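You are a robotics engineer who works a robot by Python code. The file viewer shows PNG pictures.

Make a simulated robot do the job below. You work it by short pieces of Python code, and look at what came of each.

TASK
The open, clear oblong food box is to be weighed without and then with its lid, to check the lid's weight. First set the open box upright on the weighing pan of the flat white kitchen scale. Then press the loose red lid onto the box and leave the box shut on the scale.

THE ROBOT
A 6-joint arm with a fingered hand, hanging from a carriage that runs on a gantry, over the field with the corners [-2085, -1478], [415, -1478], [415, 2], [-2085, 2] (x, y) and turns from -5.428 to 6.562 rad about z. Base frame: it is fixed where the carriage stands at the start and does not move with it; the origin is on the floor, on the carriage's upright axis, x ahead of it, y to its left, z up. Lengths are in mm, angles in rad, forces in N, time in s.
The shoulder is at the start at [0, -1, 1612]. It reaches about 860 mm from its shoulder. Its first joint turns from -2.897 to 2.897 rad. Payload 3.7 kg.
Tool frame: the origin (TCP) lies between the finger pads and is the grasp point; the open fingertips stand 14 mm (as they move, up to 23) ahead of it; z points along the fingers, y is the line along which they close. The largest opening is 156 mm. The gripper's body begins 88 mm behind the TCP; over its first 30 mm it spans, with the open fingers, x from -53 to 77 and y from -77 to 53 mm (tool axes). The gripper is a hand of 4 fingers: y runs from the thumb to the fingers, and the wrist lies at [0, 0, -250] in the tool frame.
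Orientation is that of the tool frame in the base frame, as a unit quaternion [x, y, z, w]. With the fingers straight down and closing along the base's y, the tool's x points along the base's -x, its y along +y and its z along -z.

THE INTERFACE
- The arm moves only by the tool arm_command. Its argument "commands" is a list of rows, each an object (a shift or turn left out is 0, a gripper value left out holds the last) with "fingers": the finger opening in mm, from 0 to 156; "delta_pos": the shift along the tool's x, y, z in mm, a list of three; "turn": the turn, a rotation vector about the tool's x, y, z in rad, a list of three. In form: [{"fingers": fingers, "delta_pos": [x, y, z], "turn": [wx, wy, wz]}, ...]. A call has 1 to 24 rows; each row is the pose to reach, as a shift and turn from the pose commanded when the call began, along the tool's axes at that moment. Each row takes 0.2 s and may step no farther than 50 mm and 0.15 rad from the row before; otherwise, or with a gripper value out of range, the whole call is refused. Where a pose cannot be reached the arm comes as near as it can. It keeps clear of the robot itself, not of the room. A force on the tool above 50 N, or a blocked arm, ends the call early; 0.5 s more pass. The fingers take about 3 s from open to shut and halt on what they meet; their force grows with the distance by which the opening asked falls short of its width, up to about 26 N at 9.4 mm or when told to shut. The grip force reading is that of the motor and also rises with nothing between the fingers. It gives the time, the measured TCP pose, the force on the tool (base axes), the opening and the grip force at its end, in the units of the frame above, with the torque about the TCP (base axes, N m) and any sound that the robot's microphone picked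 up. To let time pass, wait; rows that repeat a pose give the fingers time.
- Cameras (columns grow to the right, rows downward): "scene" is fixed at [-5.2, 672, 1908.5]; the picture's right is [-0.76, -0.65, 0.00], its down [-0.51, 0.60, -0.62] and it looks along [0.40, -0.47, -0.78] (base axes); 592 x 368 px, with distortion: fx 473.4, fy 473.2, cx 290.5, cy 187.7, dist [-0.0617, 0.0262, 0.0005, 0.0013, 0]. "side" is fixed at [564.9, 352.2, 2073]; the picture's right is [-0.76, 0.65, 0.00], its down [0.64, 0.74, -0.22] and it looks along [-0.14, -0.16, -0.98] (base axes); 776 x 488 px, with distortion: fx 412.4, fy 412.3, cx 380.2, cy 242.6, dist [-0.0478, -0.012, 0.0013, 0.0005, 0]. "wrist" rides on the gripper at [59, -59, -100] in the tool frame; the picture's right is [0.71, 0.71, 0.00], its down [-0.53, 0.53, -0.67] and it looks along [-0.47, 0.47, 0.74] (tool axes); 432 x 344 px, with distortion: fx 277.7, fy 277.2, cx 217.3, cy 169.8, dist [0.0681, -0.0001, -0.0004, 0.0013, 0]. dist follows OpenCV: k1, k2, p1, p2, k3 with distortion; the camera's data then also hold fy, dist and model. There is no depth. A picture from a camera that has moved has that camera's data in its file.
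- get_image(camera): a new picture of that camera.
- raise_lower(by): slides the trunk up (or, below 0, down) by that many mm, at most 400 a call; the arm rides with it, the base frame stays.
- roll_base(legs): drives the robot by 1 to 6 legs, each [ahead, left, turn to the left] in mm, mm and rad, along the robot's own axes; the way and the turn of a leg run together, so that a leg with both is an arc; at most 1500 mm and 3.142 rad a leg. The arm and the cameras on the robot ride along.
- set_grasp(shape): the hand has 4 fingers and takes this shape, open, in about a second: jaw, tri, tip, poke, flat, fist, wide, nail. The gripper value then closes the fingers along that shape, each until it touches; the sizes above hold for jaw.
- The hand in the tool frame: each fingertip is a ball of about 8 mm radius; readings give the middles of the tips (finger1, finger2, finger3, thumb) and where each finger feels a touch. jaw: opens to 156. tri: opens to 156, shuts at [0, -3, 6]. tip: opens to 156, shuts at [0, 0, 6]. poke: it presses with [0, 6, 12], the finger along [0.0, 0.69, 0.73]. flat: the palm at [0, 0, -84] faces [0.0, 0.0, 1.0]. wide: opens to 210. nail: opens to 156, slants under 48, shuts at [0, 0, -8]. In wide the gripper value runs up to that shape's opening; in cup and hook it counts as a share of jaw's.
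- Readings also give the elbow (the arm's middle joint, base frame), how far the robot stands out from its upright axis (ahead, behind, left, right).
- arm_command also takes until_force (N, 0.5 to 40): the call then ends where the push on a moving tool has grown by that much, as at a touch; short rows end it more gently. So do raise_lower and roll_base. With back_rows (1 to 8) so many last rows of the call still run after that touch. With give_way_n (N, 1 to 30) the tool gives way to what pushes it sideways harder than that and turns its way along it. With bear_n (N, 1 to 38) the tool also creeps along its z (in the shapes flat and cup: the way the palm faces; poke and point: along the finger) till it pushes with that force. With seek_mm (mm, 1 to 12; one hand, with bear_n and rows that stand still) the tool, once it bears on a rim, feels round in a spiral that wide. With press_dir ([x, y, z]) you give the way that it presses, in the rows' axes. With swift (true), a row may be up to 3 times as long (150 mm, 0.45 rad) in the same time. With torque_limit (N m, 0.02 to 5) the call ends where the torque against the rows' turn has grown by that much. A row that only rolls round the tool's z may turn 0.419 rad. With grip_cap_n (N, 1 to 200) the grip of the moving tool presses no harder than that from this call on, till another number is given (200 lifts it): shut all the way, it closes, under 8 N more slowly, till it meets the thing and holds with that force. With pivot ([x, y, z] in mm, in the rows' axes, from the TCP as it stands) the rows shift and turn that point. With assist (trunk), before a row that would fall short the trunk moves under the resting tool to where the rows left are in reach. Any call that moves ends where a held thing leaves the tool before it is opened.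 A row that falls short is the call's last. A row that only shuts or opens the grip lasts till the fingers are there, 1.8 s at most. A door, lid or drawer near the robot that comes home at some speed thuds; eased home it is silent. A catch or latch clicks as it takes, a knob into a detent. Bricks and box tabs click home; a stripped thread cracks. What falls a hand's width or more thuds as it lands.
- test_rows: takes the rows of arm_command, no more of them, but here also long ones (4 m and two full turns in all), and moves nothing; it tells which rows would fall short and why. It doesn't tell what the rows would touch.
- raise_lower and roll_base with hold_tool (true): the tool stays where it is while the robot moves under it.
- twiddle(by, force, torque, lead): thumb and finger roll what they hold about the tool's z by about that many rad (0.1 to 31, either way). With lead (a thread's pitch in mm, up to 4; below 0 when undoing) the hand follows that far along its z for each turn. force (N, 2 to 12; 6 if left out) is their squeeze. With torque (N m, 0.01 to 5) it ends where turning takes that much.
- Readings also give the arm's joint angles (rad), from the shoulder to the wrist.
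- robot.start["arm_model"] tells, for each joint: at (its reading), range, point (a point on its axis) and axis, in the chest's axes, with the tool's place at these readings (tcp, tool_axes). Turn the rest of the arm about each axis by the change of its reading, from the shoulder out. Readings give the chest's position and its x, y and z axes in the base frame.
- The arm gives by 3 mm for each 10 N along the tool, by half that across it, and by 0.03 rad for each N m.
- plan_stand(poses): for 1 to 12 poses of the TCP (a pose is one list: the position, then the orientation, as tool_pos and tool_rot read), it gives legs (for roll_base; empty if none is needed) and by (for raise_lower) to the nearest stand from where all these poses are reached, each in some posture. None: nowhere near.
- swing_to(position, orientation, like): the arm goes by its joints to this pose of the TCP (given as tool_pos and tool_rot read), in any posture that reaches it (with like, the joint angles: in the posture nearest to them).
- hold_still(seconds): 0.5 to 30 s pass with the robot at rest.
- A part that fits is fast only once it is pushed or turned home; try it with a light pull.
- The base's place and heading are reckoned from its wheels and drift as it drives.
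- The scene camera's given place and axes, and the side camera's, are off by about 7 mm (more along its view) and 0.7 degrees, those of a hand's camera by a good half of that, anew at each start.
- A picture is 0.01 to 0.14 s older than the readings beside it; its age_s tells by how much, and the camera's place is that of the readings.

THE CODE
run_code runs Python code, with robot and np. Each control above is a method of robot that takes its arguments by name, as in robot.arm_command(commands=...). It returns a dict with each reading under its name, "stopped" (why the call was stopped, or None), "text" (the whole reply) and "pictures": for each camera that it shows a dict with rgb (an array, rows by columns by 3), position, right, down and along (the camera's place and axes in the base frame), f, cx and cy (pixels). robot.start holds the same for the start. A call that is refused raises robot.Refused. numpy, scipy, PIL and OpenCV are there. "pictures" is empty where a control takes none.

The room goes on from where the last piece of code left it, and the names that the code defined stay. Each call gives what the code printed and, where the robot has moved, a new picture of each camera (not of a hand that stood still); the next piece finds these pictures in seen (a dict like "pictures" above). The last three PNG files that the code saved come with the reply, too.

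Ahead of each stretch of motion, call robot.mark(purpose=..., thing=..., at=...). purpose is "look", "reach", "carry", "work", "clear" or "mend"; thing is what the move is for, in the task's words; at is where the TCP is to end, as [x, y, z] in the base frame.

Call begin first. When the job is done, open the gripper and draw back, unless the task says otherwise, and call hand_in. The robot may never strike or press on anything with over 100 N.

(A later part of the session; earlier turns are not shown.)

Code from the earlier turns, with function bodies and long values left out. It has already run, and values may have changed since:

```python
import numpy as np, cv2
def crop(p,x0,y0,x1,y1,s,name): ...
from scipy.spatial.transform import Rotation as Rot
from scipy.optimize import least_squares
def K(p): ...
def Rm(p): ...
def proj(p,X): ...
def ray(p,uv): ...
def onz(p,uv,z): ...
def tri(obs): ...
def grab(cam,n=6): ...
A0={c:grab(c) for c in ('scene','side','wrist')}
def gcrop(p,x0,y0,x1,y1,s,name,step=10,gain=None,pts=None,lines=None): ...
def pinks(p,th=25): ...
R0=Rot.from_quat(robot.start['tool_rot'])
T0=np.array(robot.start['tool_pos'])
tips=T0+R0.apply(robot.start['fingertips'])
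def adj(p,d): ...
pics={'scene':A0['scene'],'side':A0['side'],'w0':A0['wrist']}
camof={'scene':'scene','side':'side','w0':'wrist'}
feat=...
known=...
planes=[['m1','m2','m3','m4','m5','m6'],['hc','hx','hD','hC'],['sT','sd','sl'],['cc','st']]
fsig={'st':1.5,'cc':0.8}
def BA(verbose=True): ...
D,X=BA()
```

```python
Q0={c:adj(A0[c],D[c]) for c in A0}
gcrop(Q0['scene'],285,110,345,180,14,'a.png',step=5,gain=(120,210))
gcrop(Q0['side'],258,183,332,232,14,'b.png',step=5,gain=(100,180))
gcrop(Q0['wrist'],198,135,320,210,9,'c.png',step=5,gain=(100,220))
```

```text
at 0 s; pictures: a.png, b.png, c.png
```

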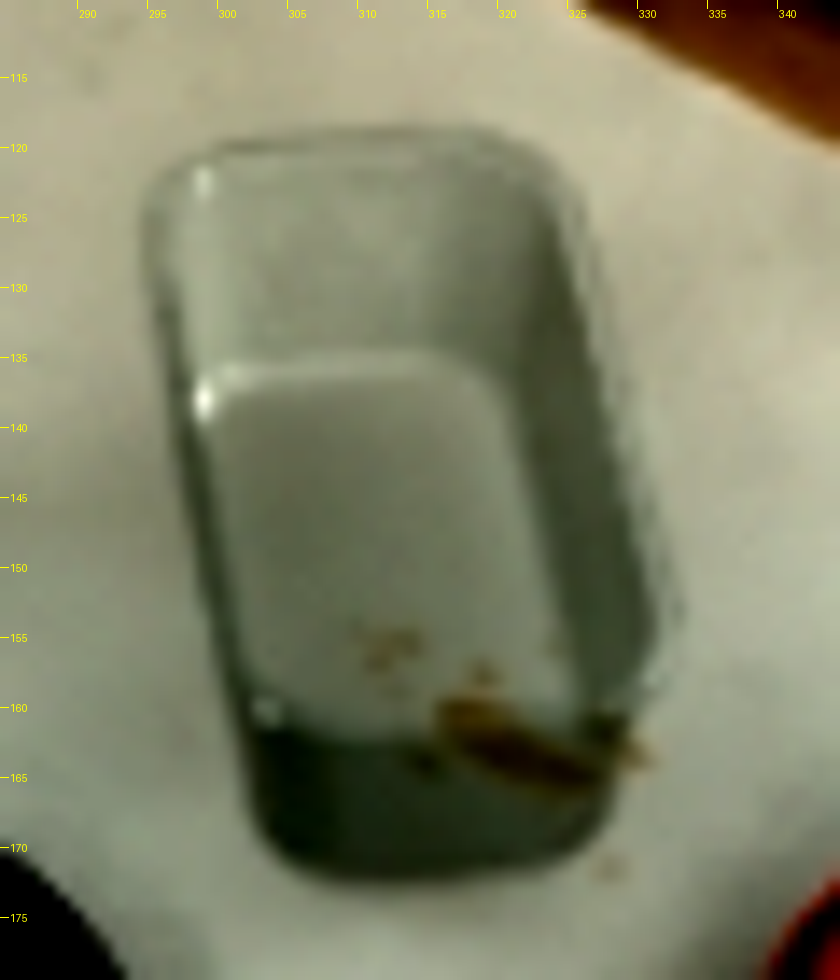

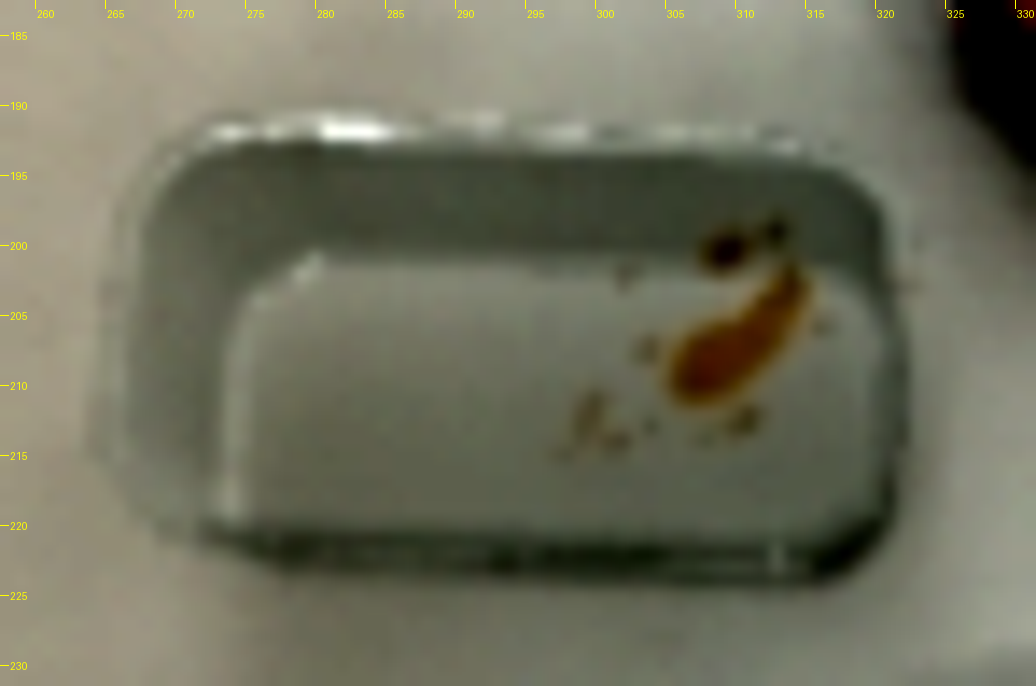

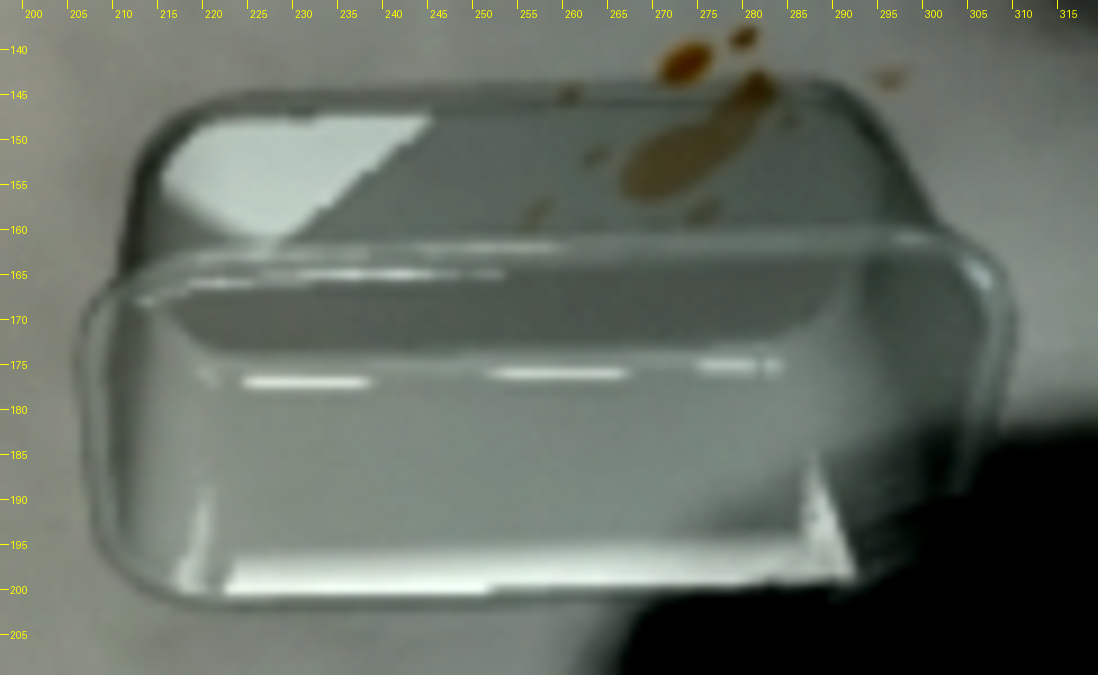

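```python
def cv(pts,x0,y0,s): return [(x/s+x0-.5,y/s+y0-.5) for x,y in pts]
def rr(cx,cy,th,a,b,r,z,n=10):
    P=[]
    for sx,sy,a0 in((1,1,0),(-1,1,90),(-1,-1,180),(1,-1,270)):
        for t in np.radians(np.linspace(a0,a0+90,n)): P.append((sx*(a-r)+r*np.cos(t),sy*(b-r)+r*np.sin(t)))
    P.append(P[0]); P=np.array(P); 
    Pd=[]
    for i in range(len(P)-1):
        m=max(1,int(np.linalg.norm(P[i+1]-P[i])/5))
        for j in range(m): Pd.append(P[i]+(P[i+1]-P[i])*j/m)
    Pd.append(P[-1]); P=np.array(Pd)
    c,s=np.cos(th),np.sin(th)
    return np.c_[cx+c*P[:,0]-s*P[:,1],cy+s*P[:,0]+c*P[:,1],np.full(len(P),z)]
def sdrr(P,cx,cy,th,a,b,r):
    c,s=np.cos(th),np.sin(th); dx=P[0]-cx; dy=P[1]-cy
    q=np.array([abs(c*dx+s*dy)-(a-r),abs(-s*dx+c*dy)-(b-r)])
    return np.linalg.norm(np.maximum(q,0))+min(q.max(),0)-r
rimobs={'wrist':cv([(73,370),(78,330),(95,293),(130,270),(200,247),(400,241),(600,236),(800,228),(900,226),(960,238),(1003,270),(1018,320),(1010,380),(990,440),(82,470),(92,540),(125,585),(200,612),(400,612),(600,606)],198,135,9),
 'scene':cv([(140,230),(155,180),(220,145),(330,130),(450,125),(520,137),(575,180),(600,250),(645,430),(688,610),(670,680),(160,370),(200,560)],285,110,14),
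 'side':cv([(83,420),(98,300),(115,200),(160,140),(250,112),(500,113),(750,125),(850,145),(120,505),(170,545)],258,183,14)}
botobs={'wrist':cv([(135,170),(170,115),(230,92),(400,87),(600,83),(800,77),(850,88)],198,135,9),
 'scene':cv([(255,830),(290,870),(380,887),(520,872),(590,850),(615,810)],285,110,14),
 'side':cv([(300,575),(550,582),(800,588),(870,565),(897,520),(910,400)],258,183,14)}
def res(x):
    cx,cy,th,a,b,r,z,a2,b2,r2,z2=x; R=[]
    for c in rimobs:
        w=1 if c=='wrist' else .5
        R+=[w*sdrr(onz(Q0[c],uv,z),cx,cy,th,a,b,r) for uv in rimobs[c]]
        R+=[w*sdrr(onz(Q0[c],uv,z2),cx,cy,th,a2,b2,r2) for uv in botobs[c]]
    return R
s=least_squares(res,[520,-80,-0.7,75,42,18,970,65,33,15,914],loss='soft_l1'); print(np.round(s.x,2),np.round(s.fun,1))
box0=s.x
cx,cy,th,a,b,r,z,a2,b2,r2,z2=box0
L=lambda c:[proj(Q0[c],rr(cx,cy,th,a,b,r,z)),proj(Q0[c],rr(cx,cy,th,a2,b2,r2,z2))]
gcrop(Q0['scene'],332,158,412,222,12,'a.png',step=5)
gcrop(Q0['side'],318,138,388,202,12,'b.png',step=5)
gcrop(Q0['wrist'],298,38,400,150,9,'c.png',step=5)
```

```text
[ 5.2120e+02 -6.8000e+01 -7.5000e-01  8.1050e+01  4.6140e+01  2.6130e+01
  9.7111e+02  7.1700e+01  3.5700e+01  2.0330e+01  9.1490e+02] [ 0.1 -0.1  0.8  0.  -0.  -0.1 -0.3  0.2  0.1  0.1 -0.1 -0.5  0.3 -0.5
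  0.1 -0.2  0.3  0.1  0.7  0.3 -0.4 -0.2  0.4  0.3 -0.2 -0.2 -0.1 -0.7
 -0.4 -0.6 -0.  -0.7 -0.6 -0.6 -0.2 -0.1 -0.2  0.5 -0.2 -0.7  0.1  0.1
  0.  -0.3  0.2  0.3  0.9  0.7  0.4  0.2 -0.2  0.5  0.1 -0.4 -0.3  0.1
 -0.  -0.2 -0.5  0.4  0.4  0.7]
at 0 s; pictures: a.png, b.png, c.png
```

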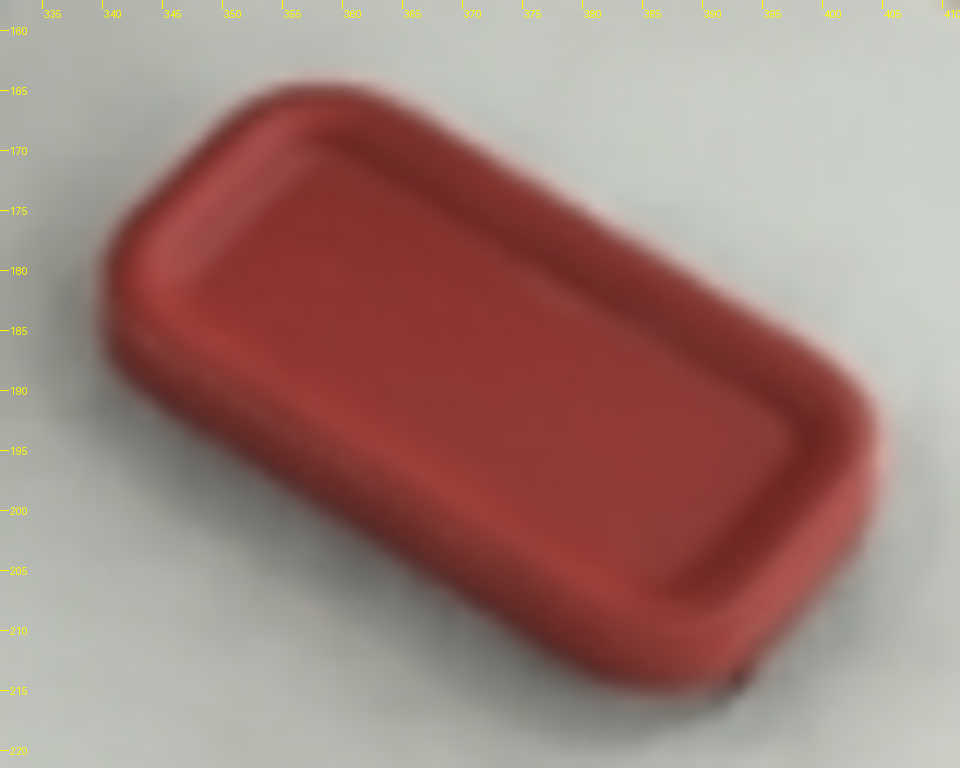

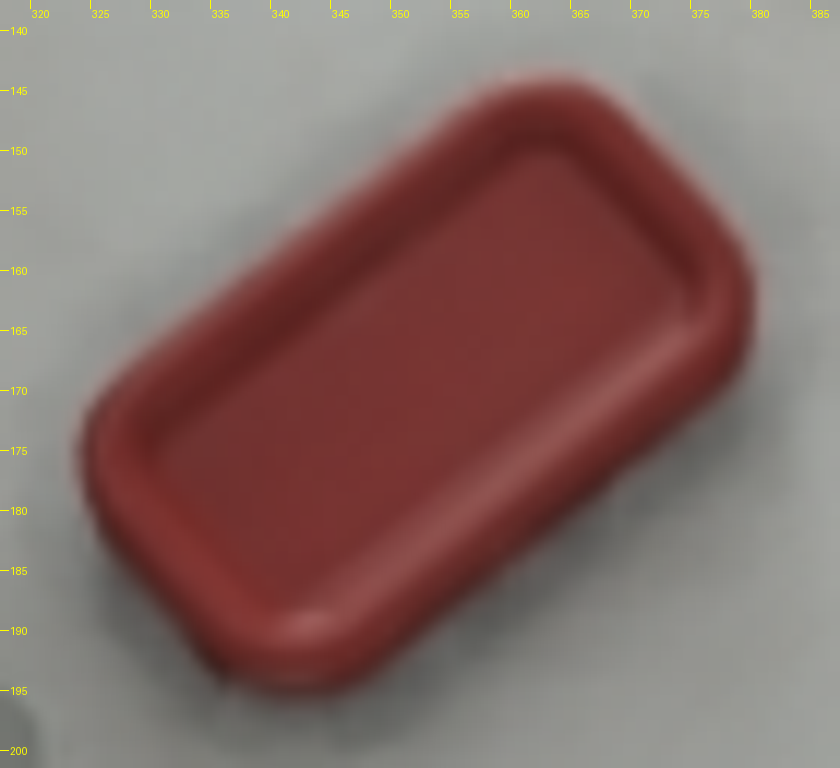

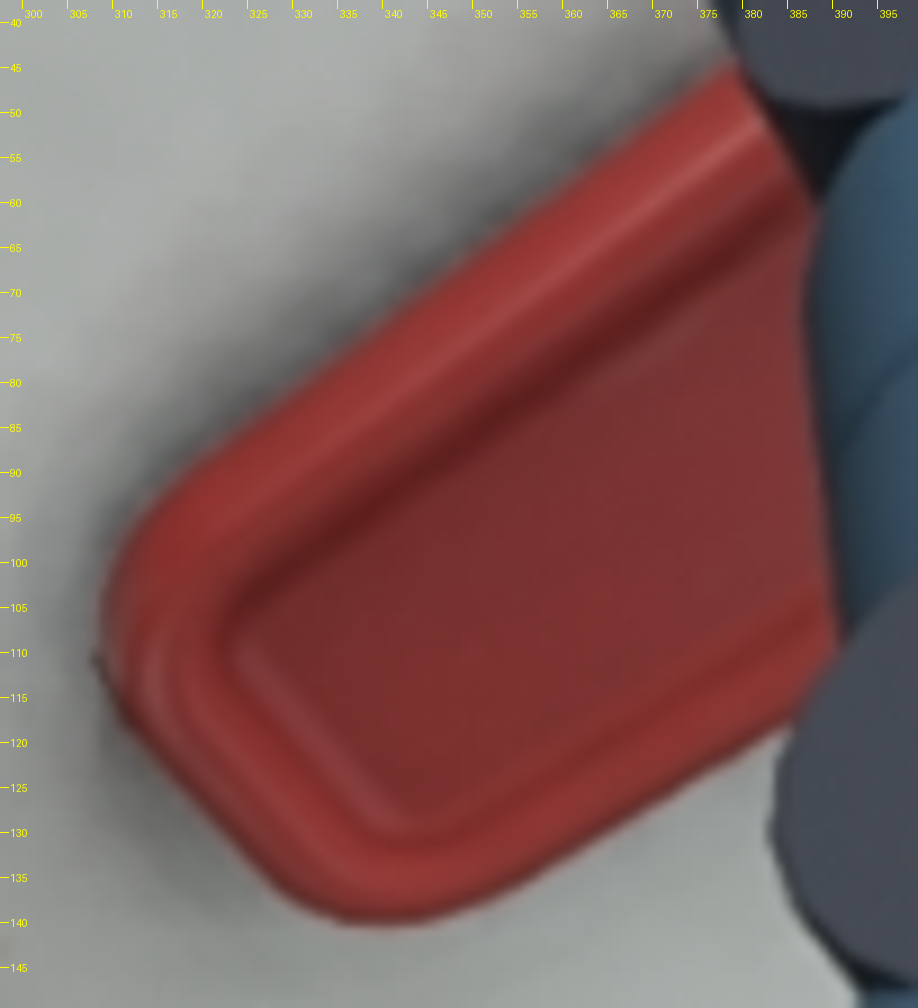

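```python
from skimage import measure
```

```text
Traceback (most recent call last):
  File "code8", line 2, in <module>
    from skimage import measure
ModuleNotFoundError: No module named 'skimage'
at 0 s; pictures: none, as the robot has not moved
```

```python
def redcont(p,box,S=6,frac=0.5):
    x0,y0,x1,y1=box
    a=p['rgb'][y0:y1,x0:x1].astype(np.float32)
    # redness, linear in colour
    m=a[...,0]-0.5*(a[...,1]+a[...,2])
    m=cv2.resize(m,None,fx=S,fy=S,interpolation=cv2.INTER_CUBIC)
    th=frac*np.median(m[m>30])
    cs,_=cv2.findContours((m>th).astype(np.uint8),cv2.RETR_EXTERNAL,cv2.CHAIN_APPROX_NONE)
    c=max(cs,key=len)[:,0,:].astype(float)
    return (c+.5)/S-.5+[x0,y0]
def hullsd(H,pts):
    H=cv2.convexHull(H.astype(np.float32))
    return np.array([-cv2.pointPolygonTest(H,(float(u),float(v)),True) for u,v in pts])
def lidpts(cx,cy,th,a,b,r,z0,z1,e=4):
    return np.vstack([rr(cx,cy,th,a,b,r,z0),rr(cx,cy,th,a,b,r,z1-e),rr(cx,cy,th,a-.3*e,b-.3*e,r-.3*e,z1-.3*e),rr(cx,cy,th,a-e,b-e,r-e,z1)])
lc={'scene':redcont(Q0['scene'],(330,155,415,225),frac=.42)[::12],'side':redcont(Q0['side'],(315,135,390,205),frac=.42)[::12],'wrist':redcont(Q0['wrist'],(298,38,400,150),frac=.42)[::12]}
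lc['wrist']=lc['wrist'][lc['wrist'][:,0]<376]
def res(x): return np.concatenate([hullsd(proj(Q0[c],lidpts(*x)),lc[c]) for c in lc])
s=least_squares(res,[340,-70,0.0,85,49,28,912,932],loss='soft_l1',diff_step=None,x_scale=[1,1,.01,1,1,1,1,1],jac=lambda x:np.array([(res(x+np.eye(8)[i]*h)-res(x-np.eye(8)[i]*h))/(2*h) for i,h in enumerate([.2,.2,.002,.2,.2,.2,.2,.2])]).T)
print(np.round(s.x,3),np.std(s.fun)); lid0=s.x
LL=lambda c:[proj(Q0[c],rr(*lid0[:6],lid0[6])),proj(Q0[c],rr(*lid0[:6],lid0[7]-4))]
gcrop(Q0['scene'],332,158,412,222,12,'a.png',step=5,lines=LL('scene'),pts=lc['scene'])
gcrop(Q0['wrist'],298,38,400,150,9,'c.png',step=5,lines=LL('wrist'),pts=lc['wrist'])
so=cv([(450,117),(380,157),(250,272),(130,378),(100,440),(118,490),(250,645),(400,822),(490,925),(530,943),(570,925),(700,800),(850,655),(876,605),(858,555),(700,372),(510,150)],380,340,8)
def res2(x): return [sdrr(onz(Q0['side'],uv,928.8),*x) for uv in so]
s=least_squares(res2,[560,590,1.57,110,80,20]); print(np.round(s.x,3),np.round(s.fun,1)); scale0=s.x
print('disp',[np.round(onz(Q0['side'],uv,928.8),1) for uv in cv([(573,768),(708,643),(757,698),(622,823)],380,340,8)])
```

```text
[ 3.15834e+02 -6.02440e+01  1.00000e-03  8.47890e+01  4.81030e+01
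  3.10500e+01  9.21382e+02  9.39466e+02] 0.21789026473774936
[563.615 593.664   1.572 109.922  84.683  21.794] [-0.6 -0.6  0.2  0.8  0.1  0.6 -0.  -0.5 -0.7  0.9  0.1 -0.2 -0.5  0.
 -0.3 -0.   0.7]
disp [array([594.4, 668.9, 928.8]), array([535. , 669.5, 928.8]), array([534.6, 692.6, 928.8]), array([593.8, 691.9, 928.8])]
at 0 s; pictures: a.png, c.png
```

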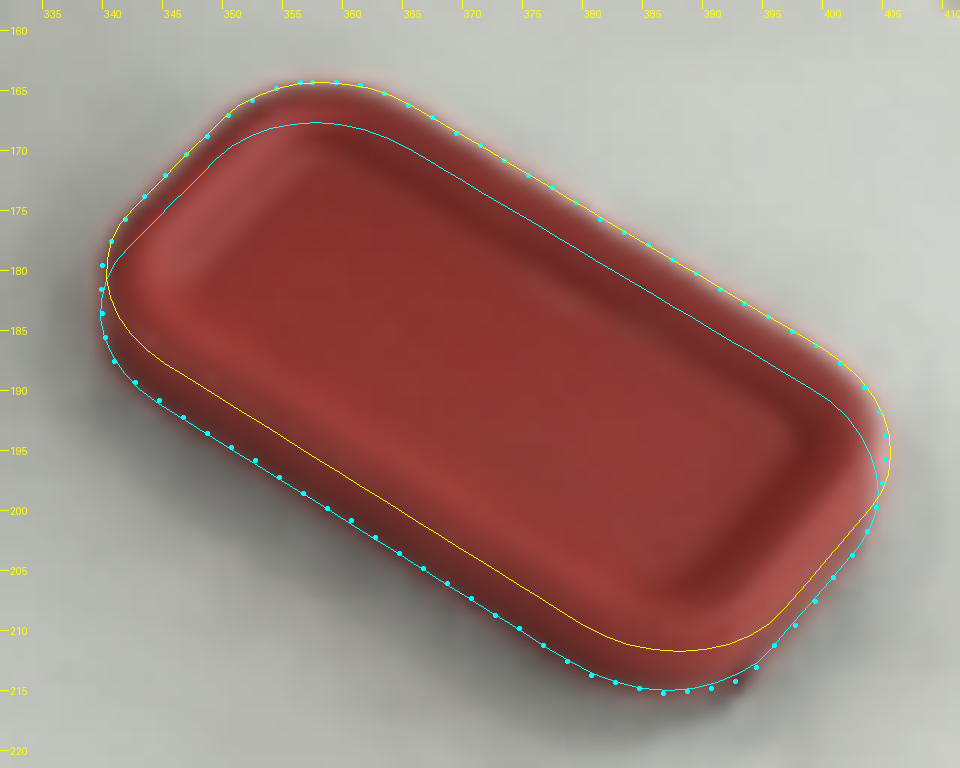

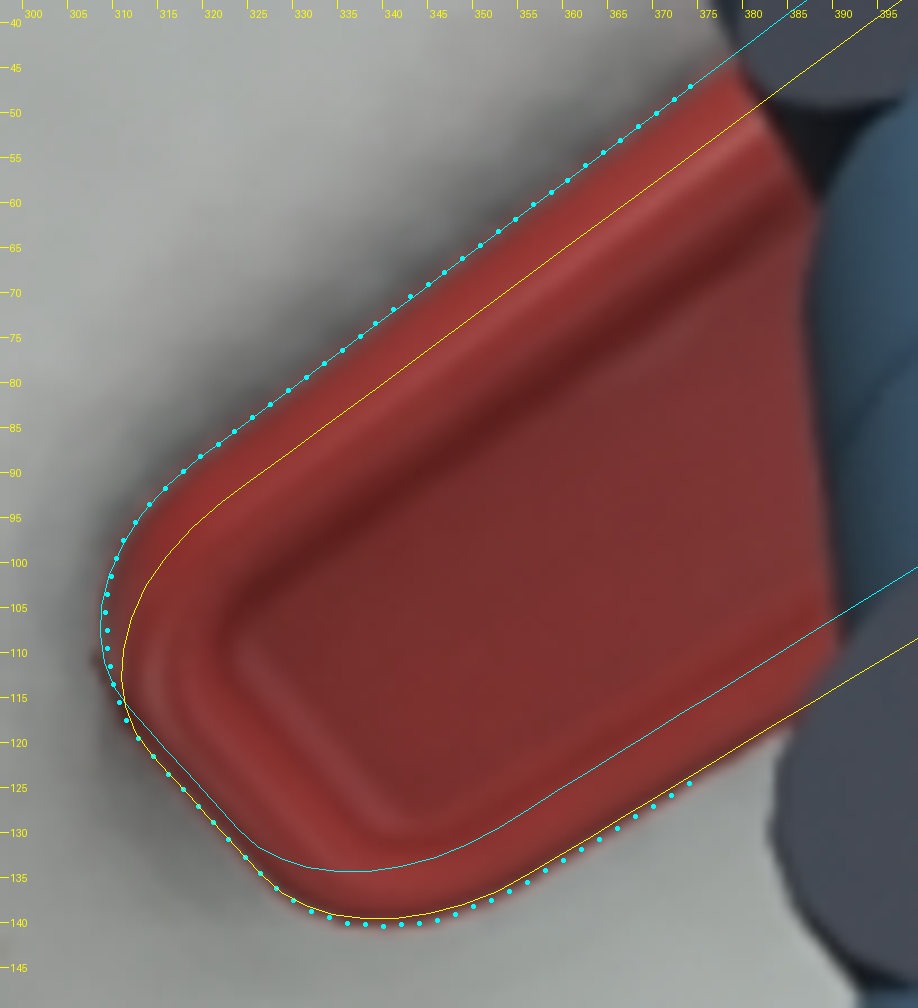

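```python
for n,a_,b_ in [('jar1 top',(26,255.5),(400.5,484.5)),('bowl rim',(187,231),(381,335.5)),('trivet',(262.3,191),(336,266)),('egg plate',(113,218),(343.5,409.5))]:
    print(n,tri([(Q0['scene'],a_),(Q0['side'],b_)]))
print('jar base',onz(Q0['side'],(399.5,470),960),onz(Q0['side'],(384,470),960), 'bowl r',onz(Q0['side'],(381,306.5),980))
AM=robot.start['arm_model']
def FK(q,chest):
    R=np.eye(3);t=np.zeros(3); pts=[]
    for i in range(7):
        ax=np.array(AM['axis'][i]);p=np.array(AM['point'][i])
        pts.append(R@p+t+chest)
        if np.linalg.norm(ax)<.5: continue
        Ri=Rot.from_rotvec(ax/np.linalg.norm(ax)*(q[i]-AM['at'][i])).as_matrix()
        t=t+R@(p-Ri@p); R=R@Ri
    return R@np.array(AM['tcp'])+t+chest, R@np.array(AM['tool_axes']).T, pts
RD=Rot.from_quat([0,1,0,0])
def RZ(psi): return Rot.from_euler('z',psi)*RD
RG=np.array(AM['range'])
def IK(P,R,chest,q0):
    idx=[0,1,3,4,5,6]
    def f(x):
        q=np.zeros(7);q[idx]=x;p,M,_=FK(q,chest)
        return np.r_[p-P,300*(Rot.from_matrix(M)*R.inv()).as_rotvec()]
    s=least_squares(f,np.clip(np.array(q0)[idx],RG[idx,0]+1e-3,RG[idx,1]-1e-3),bounds=(RG[idx,0],RG[idx,1]))
    q=np.zeros(7);q[idx]=s.x; return np.round(q,3),round(float(np.linalg.norm(s.fun)),2)
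q0=np.array(robot.start['joint angles'])
C0=np.array([0,-1,1612.4]); C1=np.array([413,0,1612.4])
print('pre box, start stand',IK([521,-68,1070],RZ(-.75),C0,q0))
for xb in (100,200,260,300,413): print(xb,IK([521,-68,1070],RZ(-.75),np.array([xb,0,1612.4]),q0))
print('box',IK([521,-68,970],RZ(-.75),C1,q0))
for z in (1200,1230,1260,1300): print('over scale',z,IK([563.6,575,z],RZ(0),C1,[-1.3,1,0,.6,0,-1.6,-.2]))
for z in (940,970,1000,1030): print('lid back',z,IK([316,-60,z],RZ(0),C1,[-.56,-1,0,1.7,0,-.7,-1]))
poses=[[521,-68,970]+list(RZ(-.75).as_quat()),[563.6,575,990]+list(RZ(0).as_quat()),[316,-60,942]+list(RZ(0).as_quat())]
print(robot.plan_stand(poses=poses)['text'])
print(robot.plan_stand(poses=poses[1:2])['text'])
```

```text
jar1 top (array([ 754.59738648,  645.14910231, 1020.12685187]), [array([-0.6,  0.1]), array([-0.2, -0.6])])
bowl rim (array([565.16661453, 356.38959502, 967.99172955]), [array([-0.2,  0.1]), array([-0. , -0.2])])
trivet (array([535.88390595, 128.20459399, 920.62547699]), [array([-0.4,  0.1]), array([-0.1, -0.4])])
egg plate (array([765.0193114 , 436.87432538, 922.79154744]), [array([-0.2,  0. ]), array([-0. , -0.2])])
jar base [745.6706002  636.08153247 960.        ] [774.86742968 610.85713916 960.        ] bowl r [516.79602046 300.44302726 980.        ]
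pre box, start stand (array([ 0.128,  0.817,  0.   ,  0.561, -0.   , -1.378, -0.949]), 0.0)
100 (array([ 0.16 ,  0.381,  0.   ,  1.358,  0.   , -1.739, -0.981]), 0.0)
200 (array([ 0.209,  0.085,  0.   ,  1.779,  0.   , -1.864, -1.03 ]), 0.0)
260 (array([ 0.255, -0.085,  0.   ,  1.971,  0.   , -1.886, -1.076]), 0.0)
300 (array([ 0.299, -0.198,  0.   ,  2.079,  0.   , -1.881, -1.119]), 0.0)
413 (array([ 0.562, -0.525,  0.   ,  2.299,  0.   , -1.774, -1.383]), 0.0)
box (array([ 0.562, -0.491,  0.   ,  1.905, -0.   , -1.414, -1.383]), 0.0)
over scale 1200 (array([-1.315,  1.2  ,  0.   ,  0.235, -0.   , -1.423, -0.256]), 5.53)
over scale 1230 (array([-1.315,  1.231,  0.   ,  0.274, -0.   , -1.506, -0.256]), 0.0)
over scale 1260 (array([-1.315,  1.174,  0.   ,  0.516,  0.   , -1.69 , -0.256]), 0.0)
over scale 1300 (array([-1.315,  1.192,  0.   ,  0.625,  0.   , -1.817, -0.256]), 0.0)
lid back 940 (array([-0.554, -1.026,  0.   ,  1.789, -0.   , -0.763, -1.017]), 0.0)
lid back 970 (array([-0.554, -1.096,  0.   ,  1.923, -0.   , -0.827, -1.017]), 0.0)
lid back 1000 (array([-0.554, -1.152,  0.   ,  2.045, -0.   , -0.898, -1.017]), 3.09)
lid back 1030 (array([-0.554, -1.152,  0.   ,  2.151, -0.   , -1.037, -1.017]), 20.62)
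legs: None
by: None
legs: None
by: None
at 0 s; pictures: scene, wrist, side
```

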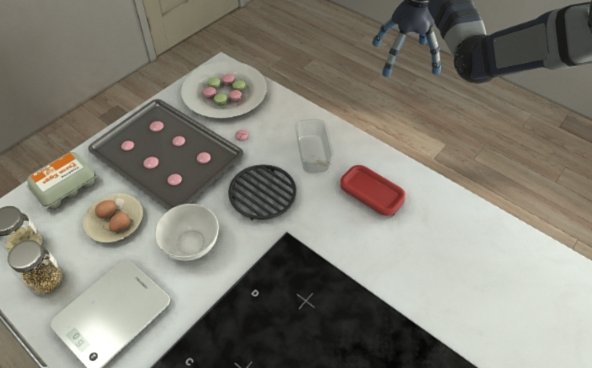

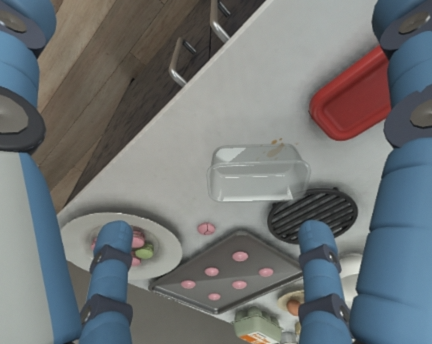

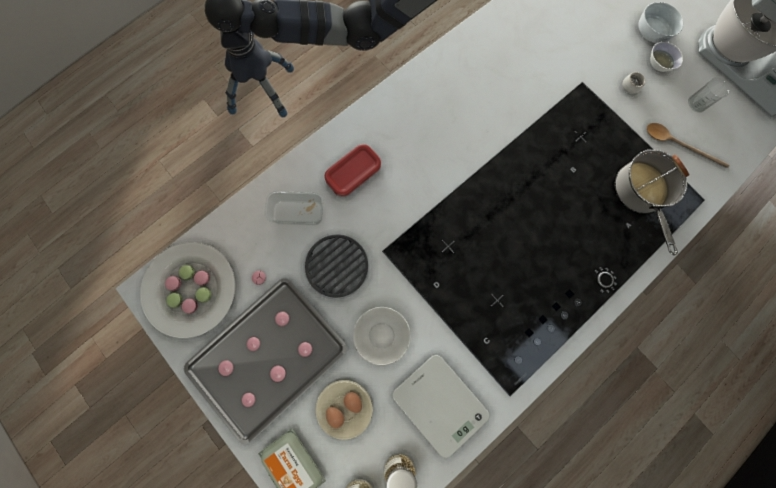

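```python
for y in (400,480,520,540,555,565,575):
    for z in (990,1100):
        print(y,z,robot.plan_stand(poses=[[563.6,y,z]+list(RZ(0).as_quat())])['text'].replace('\n',' '))
for tilt in (0.1,0.2,0.3):
    R=Rot.from_euler('x',tilt)*RZ(0)
    print('tilt',tilt,R.apply([0,0,1]),robot.plan_stand(poses=[[563.6,575,990]+list(R.as_quat())])['text'].replace('\n',' '))
# how far does the arm stretch from here?
def row(P,R,Pc,Rc,f=None):
    d={'delta_pos':[float(v) for v in Rc.inv().apply(np.array(P,float)-Pc)],'turn':[float(v) for v in (Rc.inv()*R).as_rotvec()]}
    if f is not None: d['fingers']=float(f)
    return d
for r,z in ((580,1300),(590,1300),(595,1300),(600,1300),(605,1300),(595,1250)):
    b=-0.595
    P=[r*np.cos(b),r*np.sin(b),z]
    mid=[500*np.cos(b),500*np.sin(b),1150]; mid2=[560*np.cos(b),560*np.sin(b),1200]
    print(r,z,robot.test_rows(commands=[row(mid2,R0,T0,R0),row(P,R0,T0,R0)])['text'].replace('\n',' '))
```

```text
400 990 legs: [[414.8, -0.1, 0.0]] by: -100.0
400 1100 legs: [[414.8, -0.1, 0.0]] by: 0.0
480 990 legs: [[414.8, -0.1, 0.0]] by: -200.0
480 1100 legs: [[414.8, -0.1, 0.0]] by: -100.0
520 990 legs: [[375.0, 0.0, 0.0]] by: -300.0
520 1100 legs: [[375.0, 0.0, 0.0]] by: -200.0
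540 990 legs: [[414.8, -0.1, 0.0]] by: -300.0
540 1100 legs: [[414.8, -0.1, 0.0]] by: -200.0
555 990 legs: None by: None
555 1100 legs: None by: None
565 990 legs: None by: None
565 1100 legs: None by: None
575 990 legs: None by: None
575 1100 legs: None by: None
tilt 0.1 [ 0.          0.09983342 -0.99500417] legs: [[414.8, -0.1, 0.0]] by: -300.0
tilt 0.2 [ 0.          0.19866933 -0.98006658] legs: [[414.8, -0.1, 0.0]] by: -300.0
tilt 0.3 [ 0.          0.29552021 -0.95533649] legs: [[414.8, -0.1, 0.0]] by: -300.0
580 1300 every row is in reach fingertips at the last pose, as now bent (base frame): [[394.0, -325.0, 1294.0], [480.0, -239.0, 1294.0], [566.0, -325.0, 1294.0], [480.0, -411.0, 1294.0]]
590 1300 every row is in reach fingertips at the last pose, as now bent (base frame): [[403.0, -331.0, 1294.0], [489.0, -245.0, 1294.0], [575.0, -331.0, 1294.0], [489.0, -417.0, 1294.0]]
595 1300 every row is in reach fingertips at the last pose, as now bent (base frame): [[407.0, -334.0, 1294.0], [493.0, -248.0, 1294.0], [579.0, -334.0, 1294.0], [493.0, -420.0, 1294.0]]
600 1300 every row is in reach fingertips at the last pose, as now bent (base frame): [[411.0, -337.0, 1294.0], [497.0, -251.0, 1294.0], [583.0, -337.0, 1294.0], [497.0, -423.0, 1294.0]]
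605 1300 every row is in reach fingertips at the last pose, as now bent (base frame): [[415.0, -340.0, 1294.0], [501.0, -254.0, 1294.0], [587.0, -340.0, 1294.0], [501.0, -426.0, 1294.0]]
595 1250 every row is in reach fingertips at the last pose, as now bent (base frame): [[407.0, -334.0, 1244.0], [493.0, -248.0, 1244.0], [579.0, -334.0, 1244.0], [493.0, -420.0, 1244.0]]
at 0 s; pictures: scene, wrist, side
```

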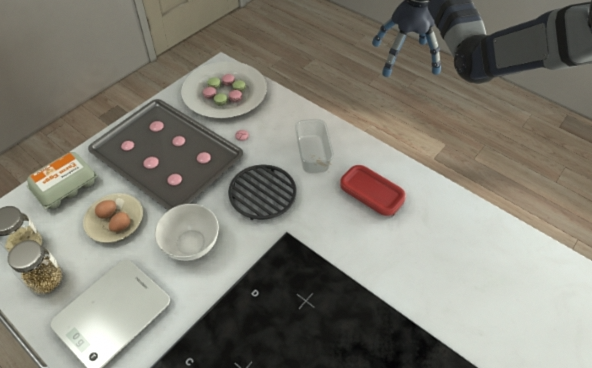

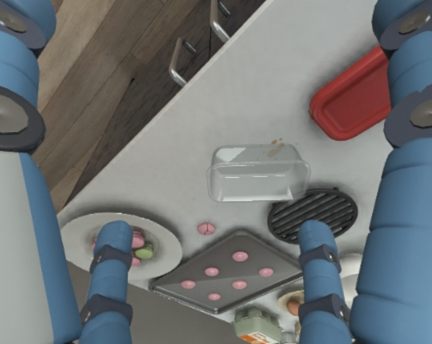

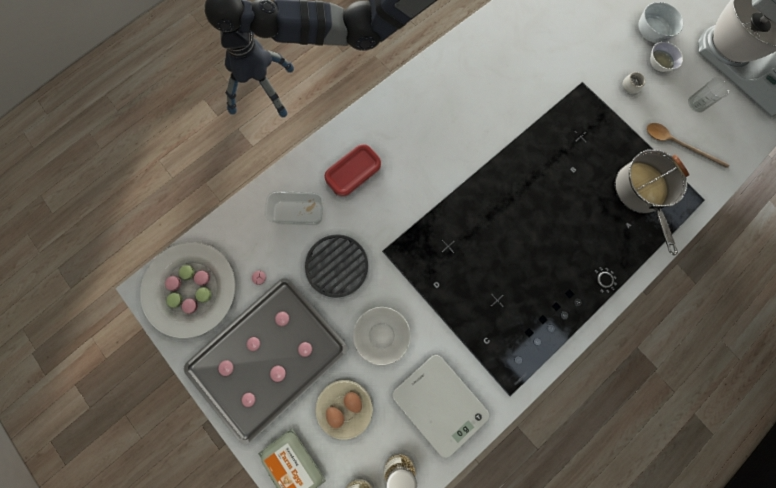

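```python
from scipy.interpolate import CubicSpline
from scipy.spatial.transform import Slerp
S={'P':T0.copy(),'R':RD}   # commanded pose
LOG=[]
def show(r):
    LOG.append(r); print(r['text'])
def mkrows(Ps,Rs,Fs=None):
    return [row(P,R,S['P'],S['R'],None if Fs is None else Fs[i]) for i,(P,R) in enumerate(zip(Ps,Rs))]
def path(way,R1=None,f0=None,f1=None,vmax=42,wmax=0.13,n=None,ease=0.35):
    W=np.vstack([S['P']]+[np.array(w,float) for w in way])
    d=np.r_[0,np.cumsum(np.linalg.norm(np.diff(W,axis=0),axis=1))]
    R1=R1 or S['R']; ang=np.linalg.norm((S['R'].inv()*R1).as_rotvec())
    if len(W)>2:
        cs=CubicSpline(d,W,bc_type='natural'); uu=np.linspace(0,d[-1],400); PP=cs(uu)
    else: PP=np.linspace(W[0],W[1],400)
    L=np.r_[0,np.cumsum(np.linalg.norm(np.diff(PP,axis=0),axis=1))]
    def prof(n):
        t=(np.arange(n)+.5)/n; v=np.minimum(1,np.minimum(t,1-t)/(ease*.6)+.15); return np.cumsum(v)/v.sum(),v.max()/v.sum()
    if n is None:
        n=1
        while prof(n)[1]*L[-1]>vmax or prof(n)[1]*ang>wmax: n+=1
    s,_=prof(n)
    Ps=np.array([np.interp(s*L[-1],L,PP[:,k]) for k in range(3)]).T if L[-1]>0 else np.tile(W[0],(n,1))
    sl=Slerp([0,1],Rot.concatenate([S['R'],R1])); Rs=[sl(min(1,x)) for x in s]
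    Fs=None if f1 is None else [f0+(f1-f0)*(i+1)/n for i in range(n)]
    return Ps,Rs,Fs
def run(Ps,Rs,Fs=None,**kw):
    r=robot.arm_command(commands=mkrows(Ps,Rs,Fs),**kw); show(r)
    if r['stopped'] is None and not any(k in kw for k in('bear_n','give_way_n')): S['P']=np.array(Ps[-1],float);S['R']=Rs[-1]
    else: S['P']=np.array(r['tool_pos']); S['R']=Rot.from_quat(r['tool_rot'])
    return r
def test(Ps,Rs,Fs=None): print(len(Ps),robot.test_rows(commands=mkrows(Ps,Rs,Fs))['text'])
pre=[521.2,-68,1070]
pp=path([pre],RZ(-.75),156,124)
test(*pp)
robot.mark(purpose='reach',thing='the open, clear oblong food box',at=[521.2,-68,976])
show(robot.set_grasp(shape='tip'))
r=run(*pp)
```

```text
8 every row is in reach
fingertips at the last pose, as now bent (base frame): [[459.0, -10.0, 1064.0], [580.0, -5.0, 1064.0], [584.0, -127.0, 1064.0], [463.0, -131.0, 1064.0]]
time: 0.9
tool_pos: [405.1, -275.4, 1191.1]
tool_rot: [-0.001, 1.0, 0.0, 0.0]
wrist_force: [0.6, -0.3, 0.7]
wrist_torque: [0.01, -0.03, 0.03]
opening: 156.1
grasp_force: 0.1
shape: tip
fingertips: [[111.9, 0.2, -8.7], [-0.1, 86.0, 5.3], [-111.9, 0.8, -9.1], [-0.2, -85.7, 5.7]]
joint angles: [0.595, 0.649, 0.0, 1.347, 0.0, -1.997, -2.166]
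elbow: [194.8, -133.4, 1361.6]
trunk travel left (down, up): [-679.0, 0.0]
robot x, y, heading: [-1.5, 0.6, -0.002]
stands out: [528.0, 94.0, 94.0, 370.0]
chest position: [-0.4, -1.0, 1612.4]
chest axes: [[1.0, 0.0, 0.0], [0.0, 1.0, 0.0], [0.0, 0.0, 1.0]]
time: 3.0
tool_pos: [519.1, -68.0, 1069.8]
tool_rot: [0.367, 0.93, -0.001, 0.0]
wrist_force: [0.0, 0.2, 0.0]
wrist_torque: [-0.02, -0.02, 0.02]
opening: 123.5
grasp_force: 0.0
shape: tip
fingertips: [[114.7, -0.2, -9.9], [0.0, 67.0, 7.5], [-115.1, 0.0, -11.5], [0.7, -71.0, 6.7]]
joint angles: [0.126, 0.798, 0.0, 0.602, 0.005, -1.4, -0.951]
elbow: [263.1, -35.2, 1399.0]
joints allow a turn about the tool's z of: [4.014, -2.094]
trunk travel left (down, up): [-679.0, 0.0]
robot x, y, heading: [-1.5, 0.6, -0.002]
stands out: [616.0, 94.0, 94.0, 158.0]
chest position: [-0.5, -1.0, 1612.4]
chest axes: [[1.0, 0.0, -0.0001], [0.0, 1.0, 0.0], [0.0001, 0.0, 1.0]]
at 3 s; pictures: scene, wrist, side
```

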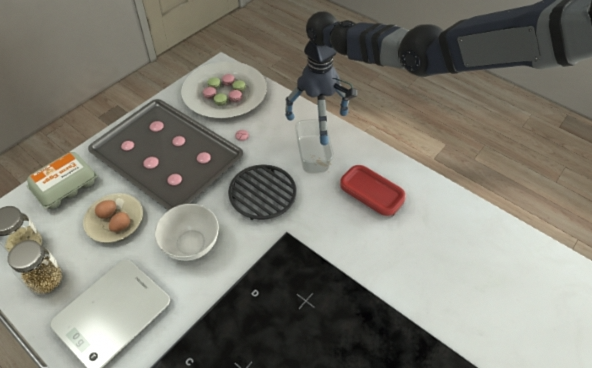

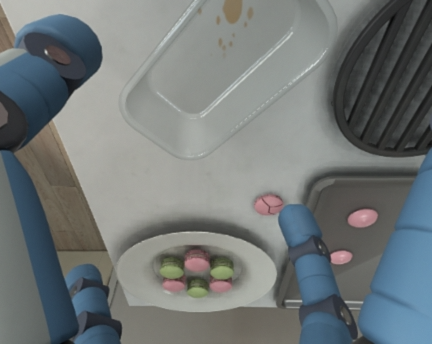

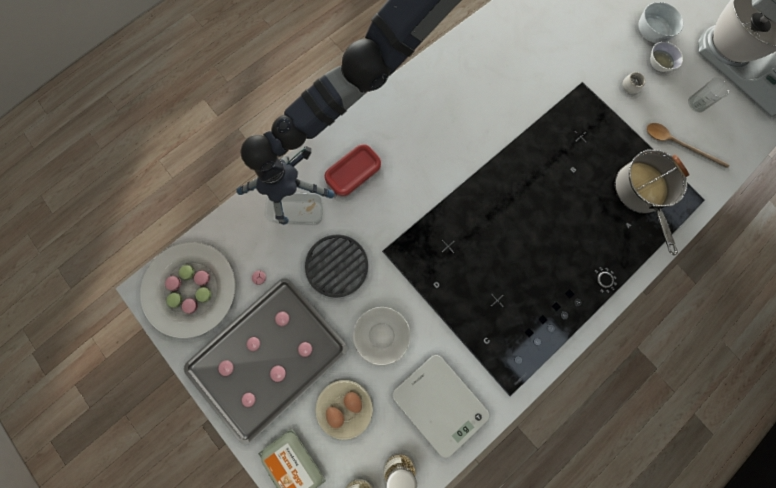

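```python
A1={c:grab(c) for c in ('scene','side','wrist')}
st1=robot.get_image(camera='wrist'); print(st1['text'])
print({k:v for k,v in A1['wrist'].items() if k!='rgb'})
print(pinks(A1['wrist']))
Q1={c:adj(A1[c],D[c]) for c in A1}
print({n:np.round(proj(Q1['wrist'],X[n])[0],1) for n in('m0','m1','m2','st')})
cx,cy,th,a,b,r_,z,a2,b2,r2,z2=box0
gcrop(Q1['wrist'],110,0,350,170,5,'a.png',gain=(80,220),lines=[proj(Q1['wrist'],rr(cx,cy,th,a,b,r_,z)),proj(Q1['wrist'],rr(cx,cy,th,a2,b2,r2,z2))])
T1=np.array(r['tool_pos']);R1=Rot.from_quat(r['tool_rot']);tips1=T1+R1.apply(r['fingertips'])
gcrop(Q1['scene'],275,60,375,160,10,'b.png',pts=proj(Q1['scene'],tips1))
gcrop(Q1['side'],230,135,345,235,9,'c.png',pts=proj(Q1['side'],tips1))
```

```text
taken
{'position': array([ 436.3,  -71.4, 1171.4]), 'right': array([-3.480e-02,  9.994e-01, -9.000e-04]), 'down': array([0.7439, 0.0264, 0.6677]), 'along': array([ 0.6673,  0.0225, -0.7444]), 'f': 277.7, 'cx': 217.3, 'cy': 169.8, 'fy': 277.2, 'dist': array([ 0.0681, -0.0001, -0.0004,  0.0013,  0.    ]), 'model': 'radial', 'age_s': 0.105, 'std': np.float64(5.562683874806144)}
[(array([268.01, 204.42]), np.int32(455)), (array([362.25, 217.59]), np.int32(408)), (array([195.92, 261.83]), np.int32(330)), (array([340.42, 256.8 ]), np.int32(229)), (array([173.  , 285.05]), np.int32(203)), (array([220.15, 285.65]), np.int32(203))]
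{'m0': array([268.1, 202.9]), 'm1': array([361.9, 216. ]), 'm2': array([339.5, 255.4]), 'st': array([233.2,  -3.5])}
at 3 s; pictures: a.png, b.png, c.png
```

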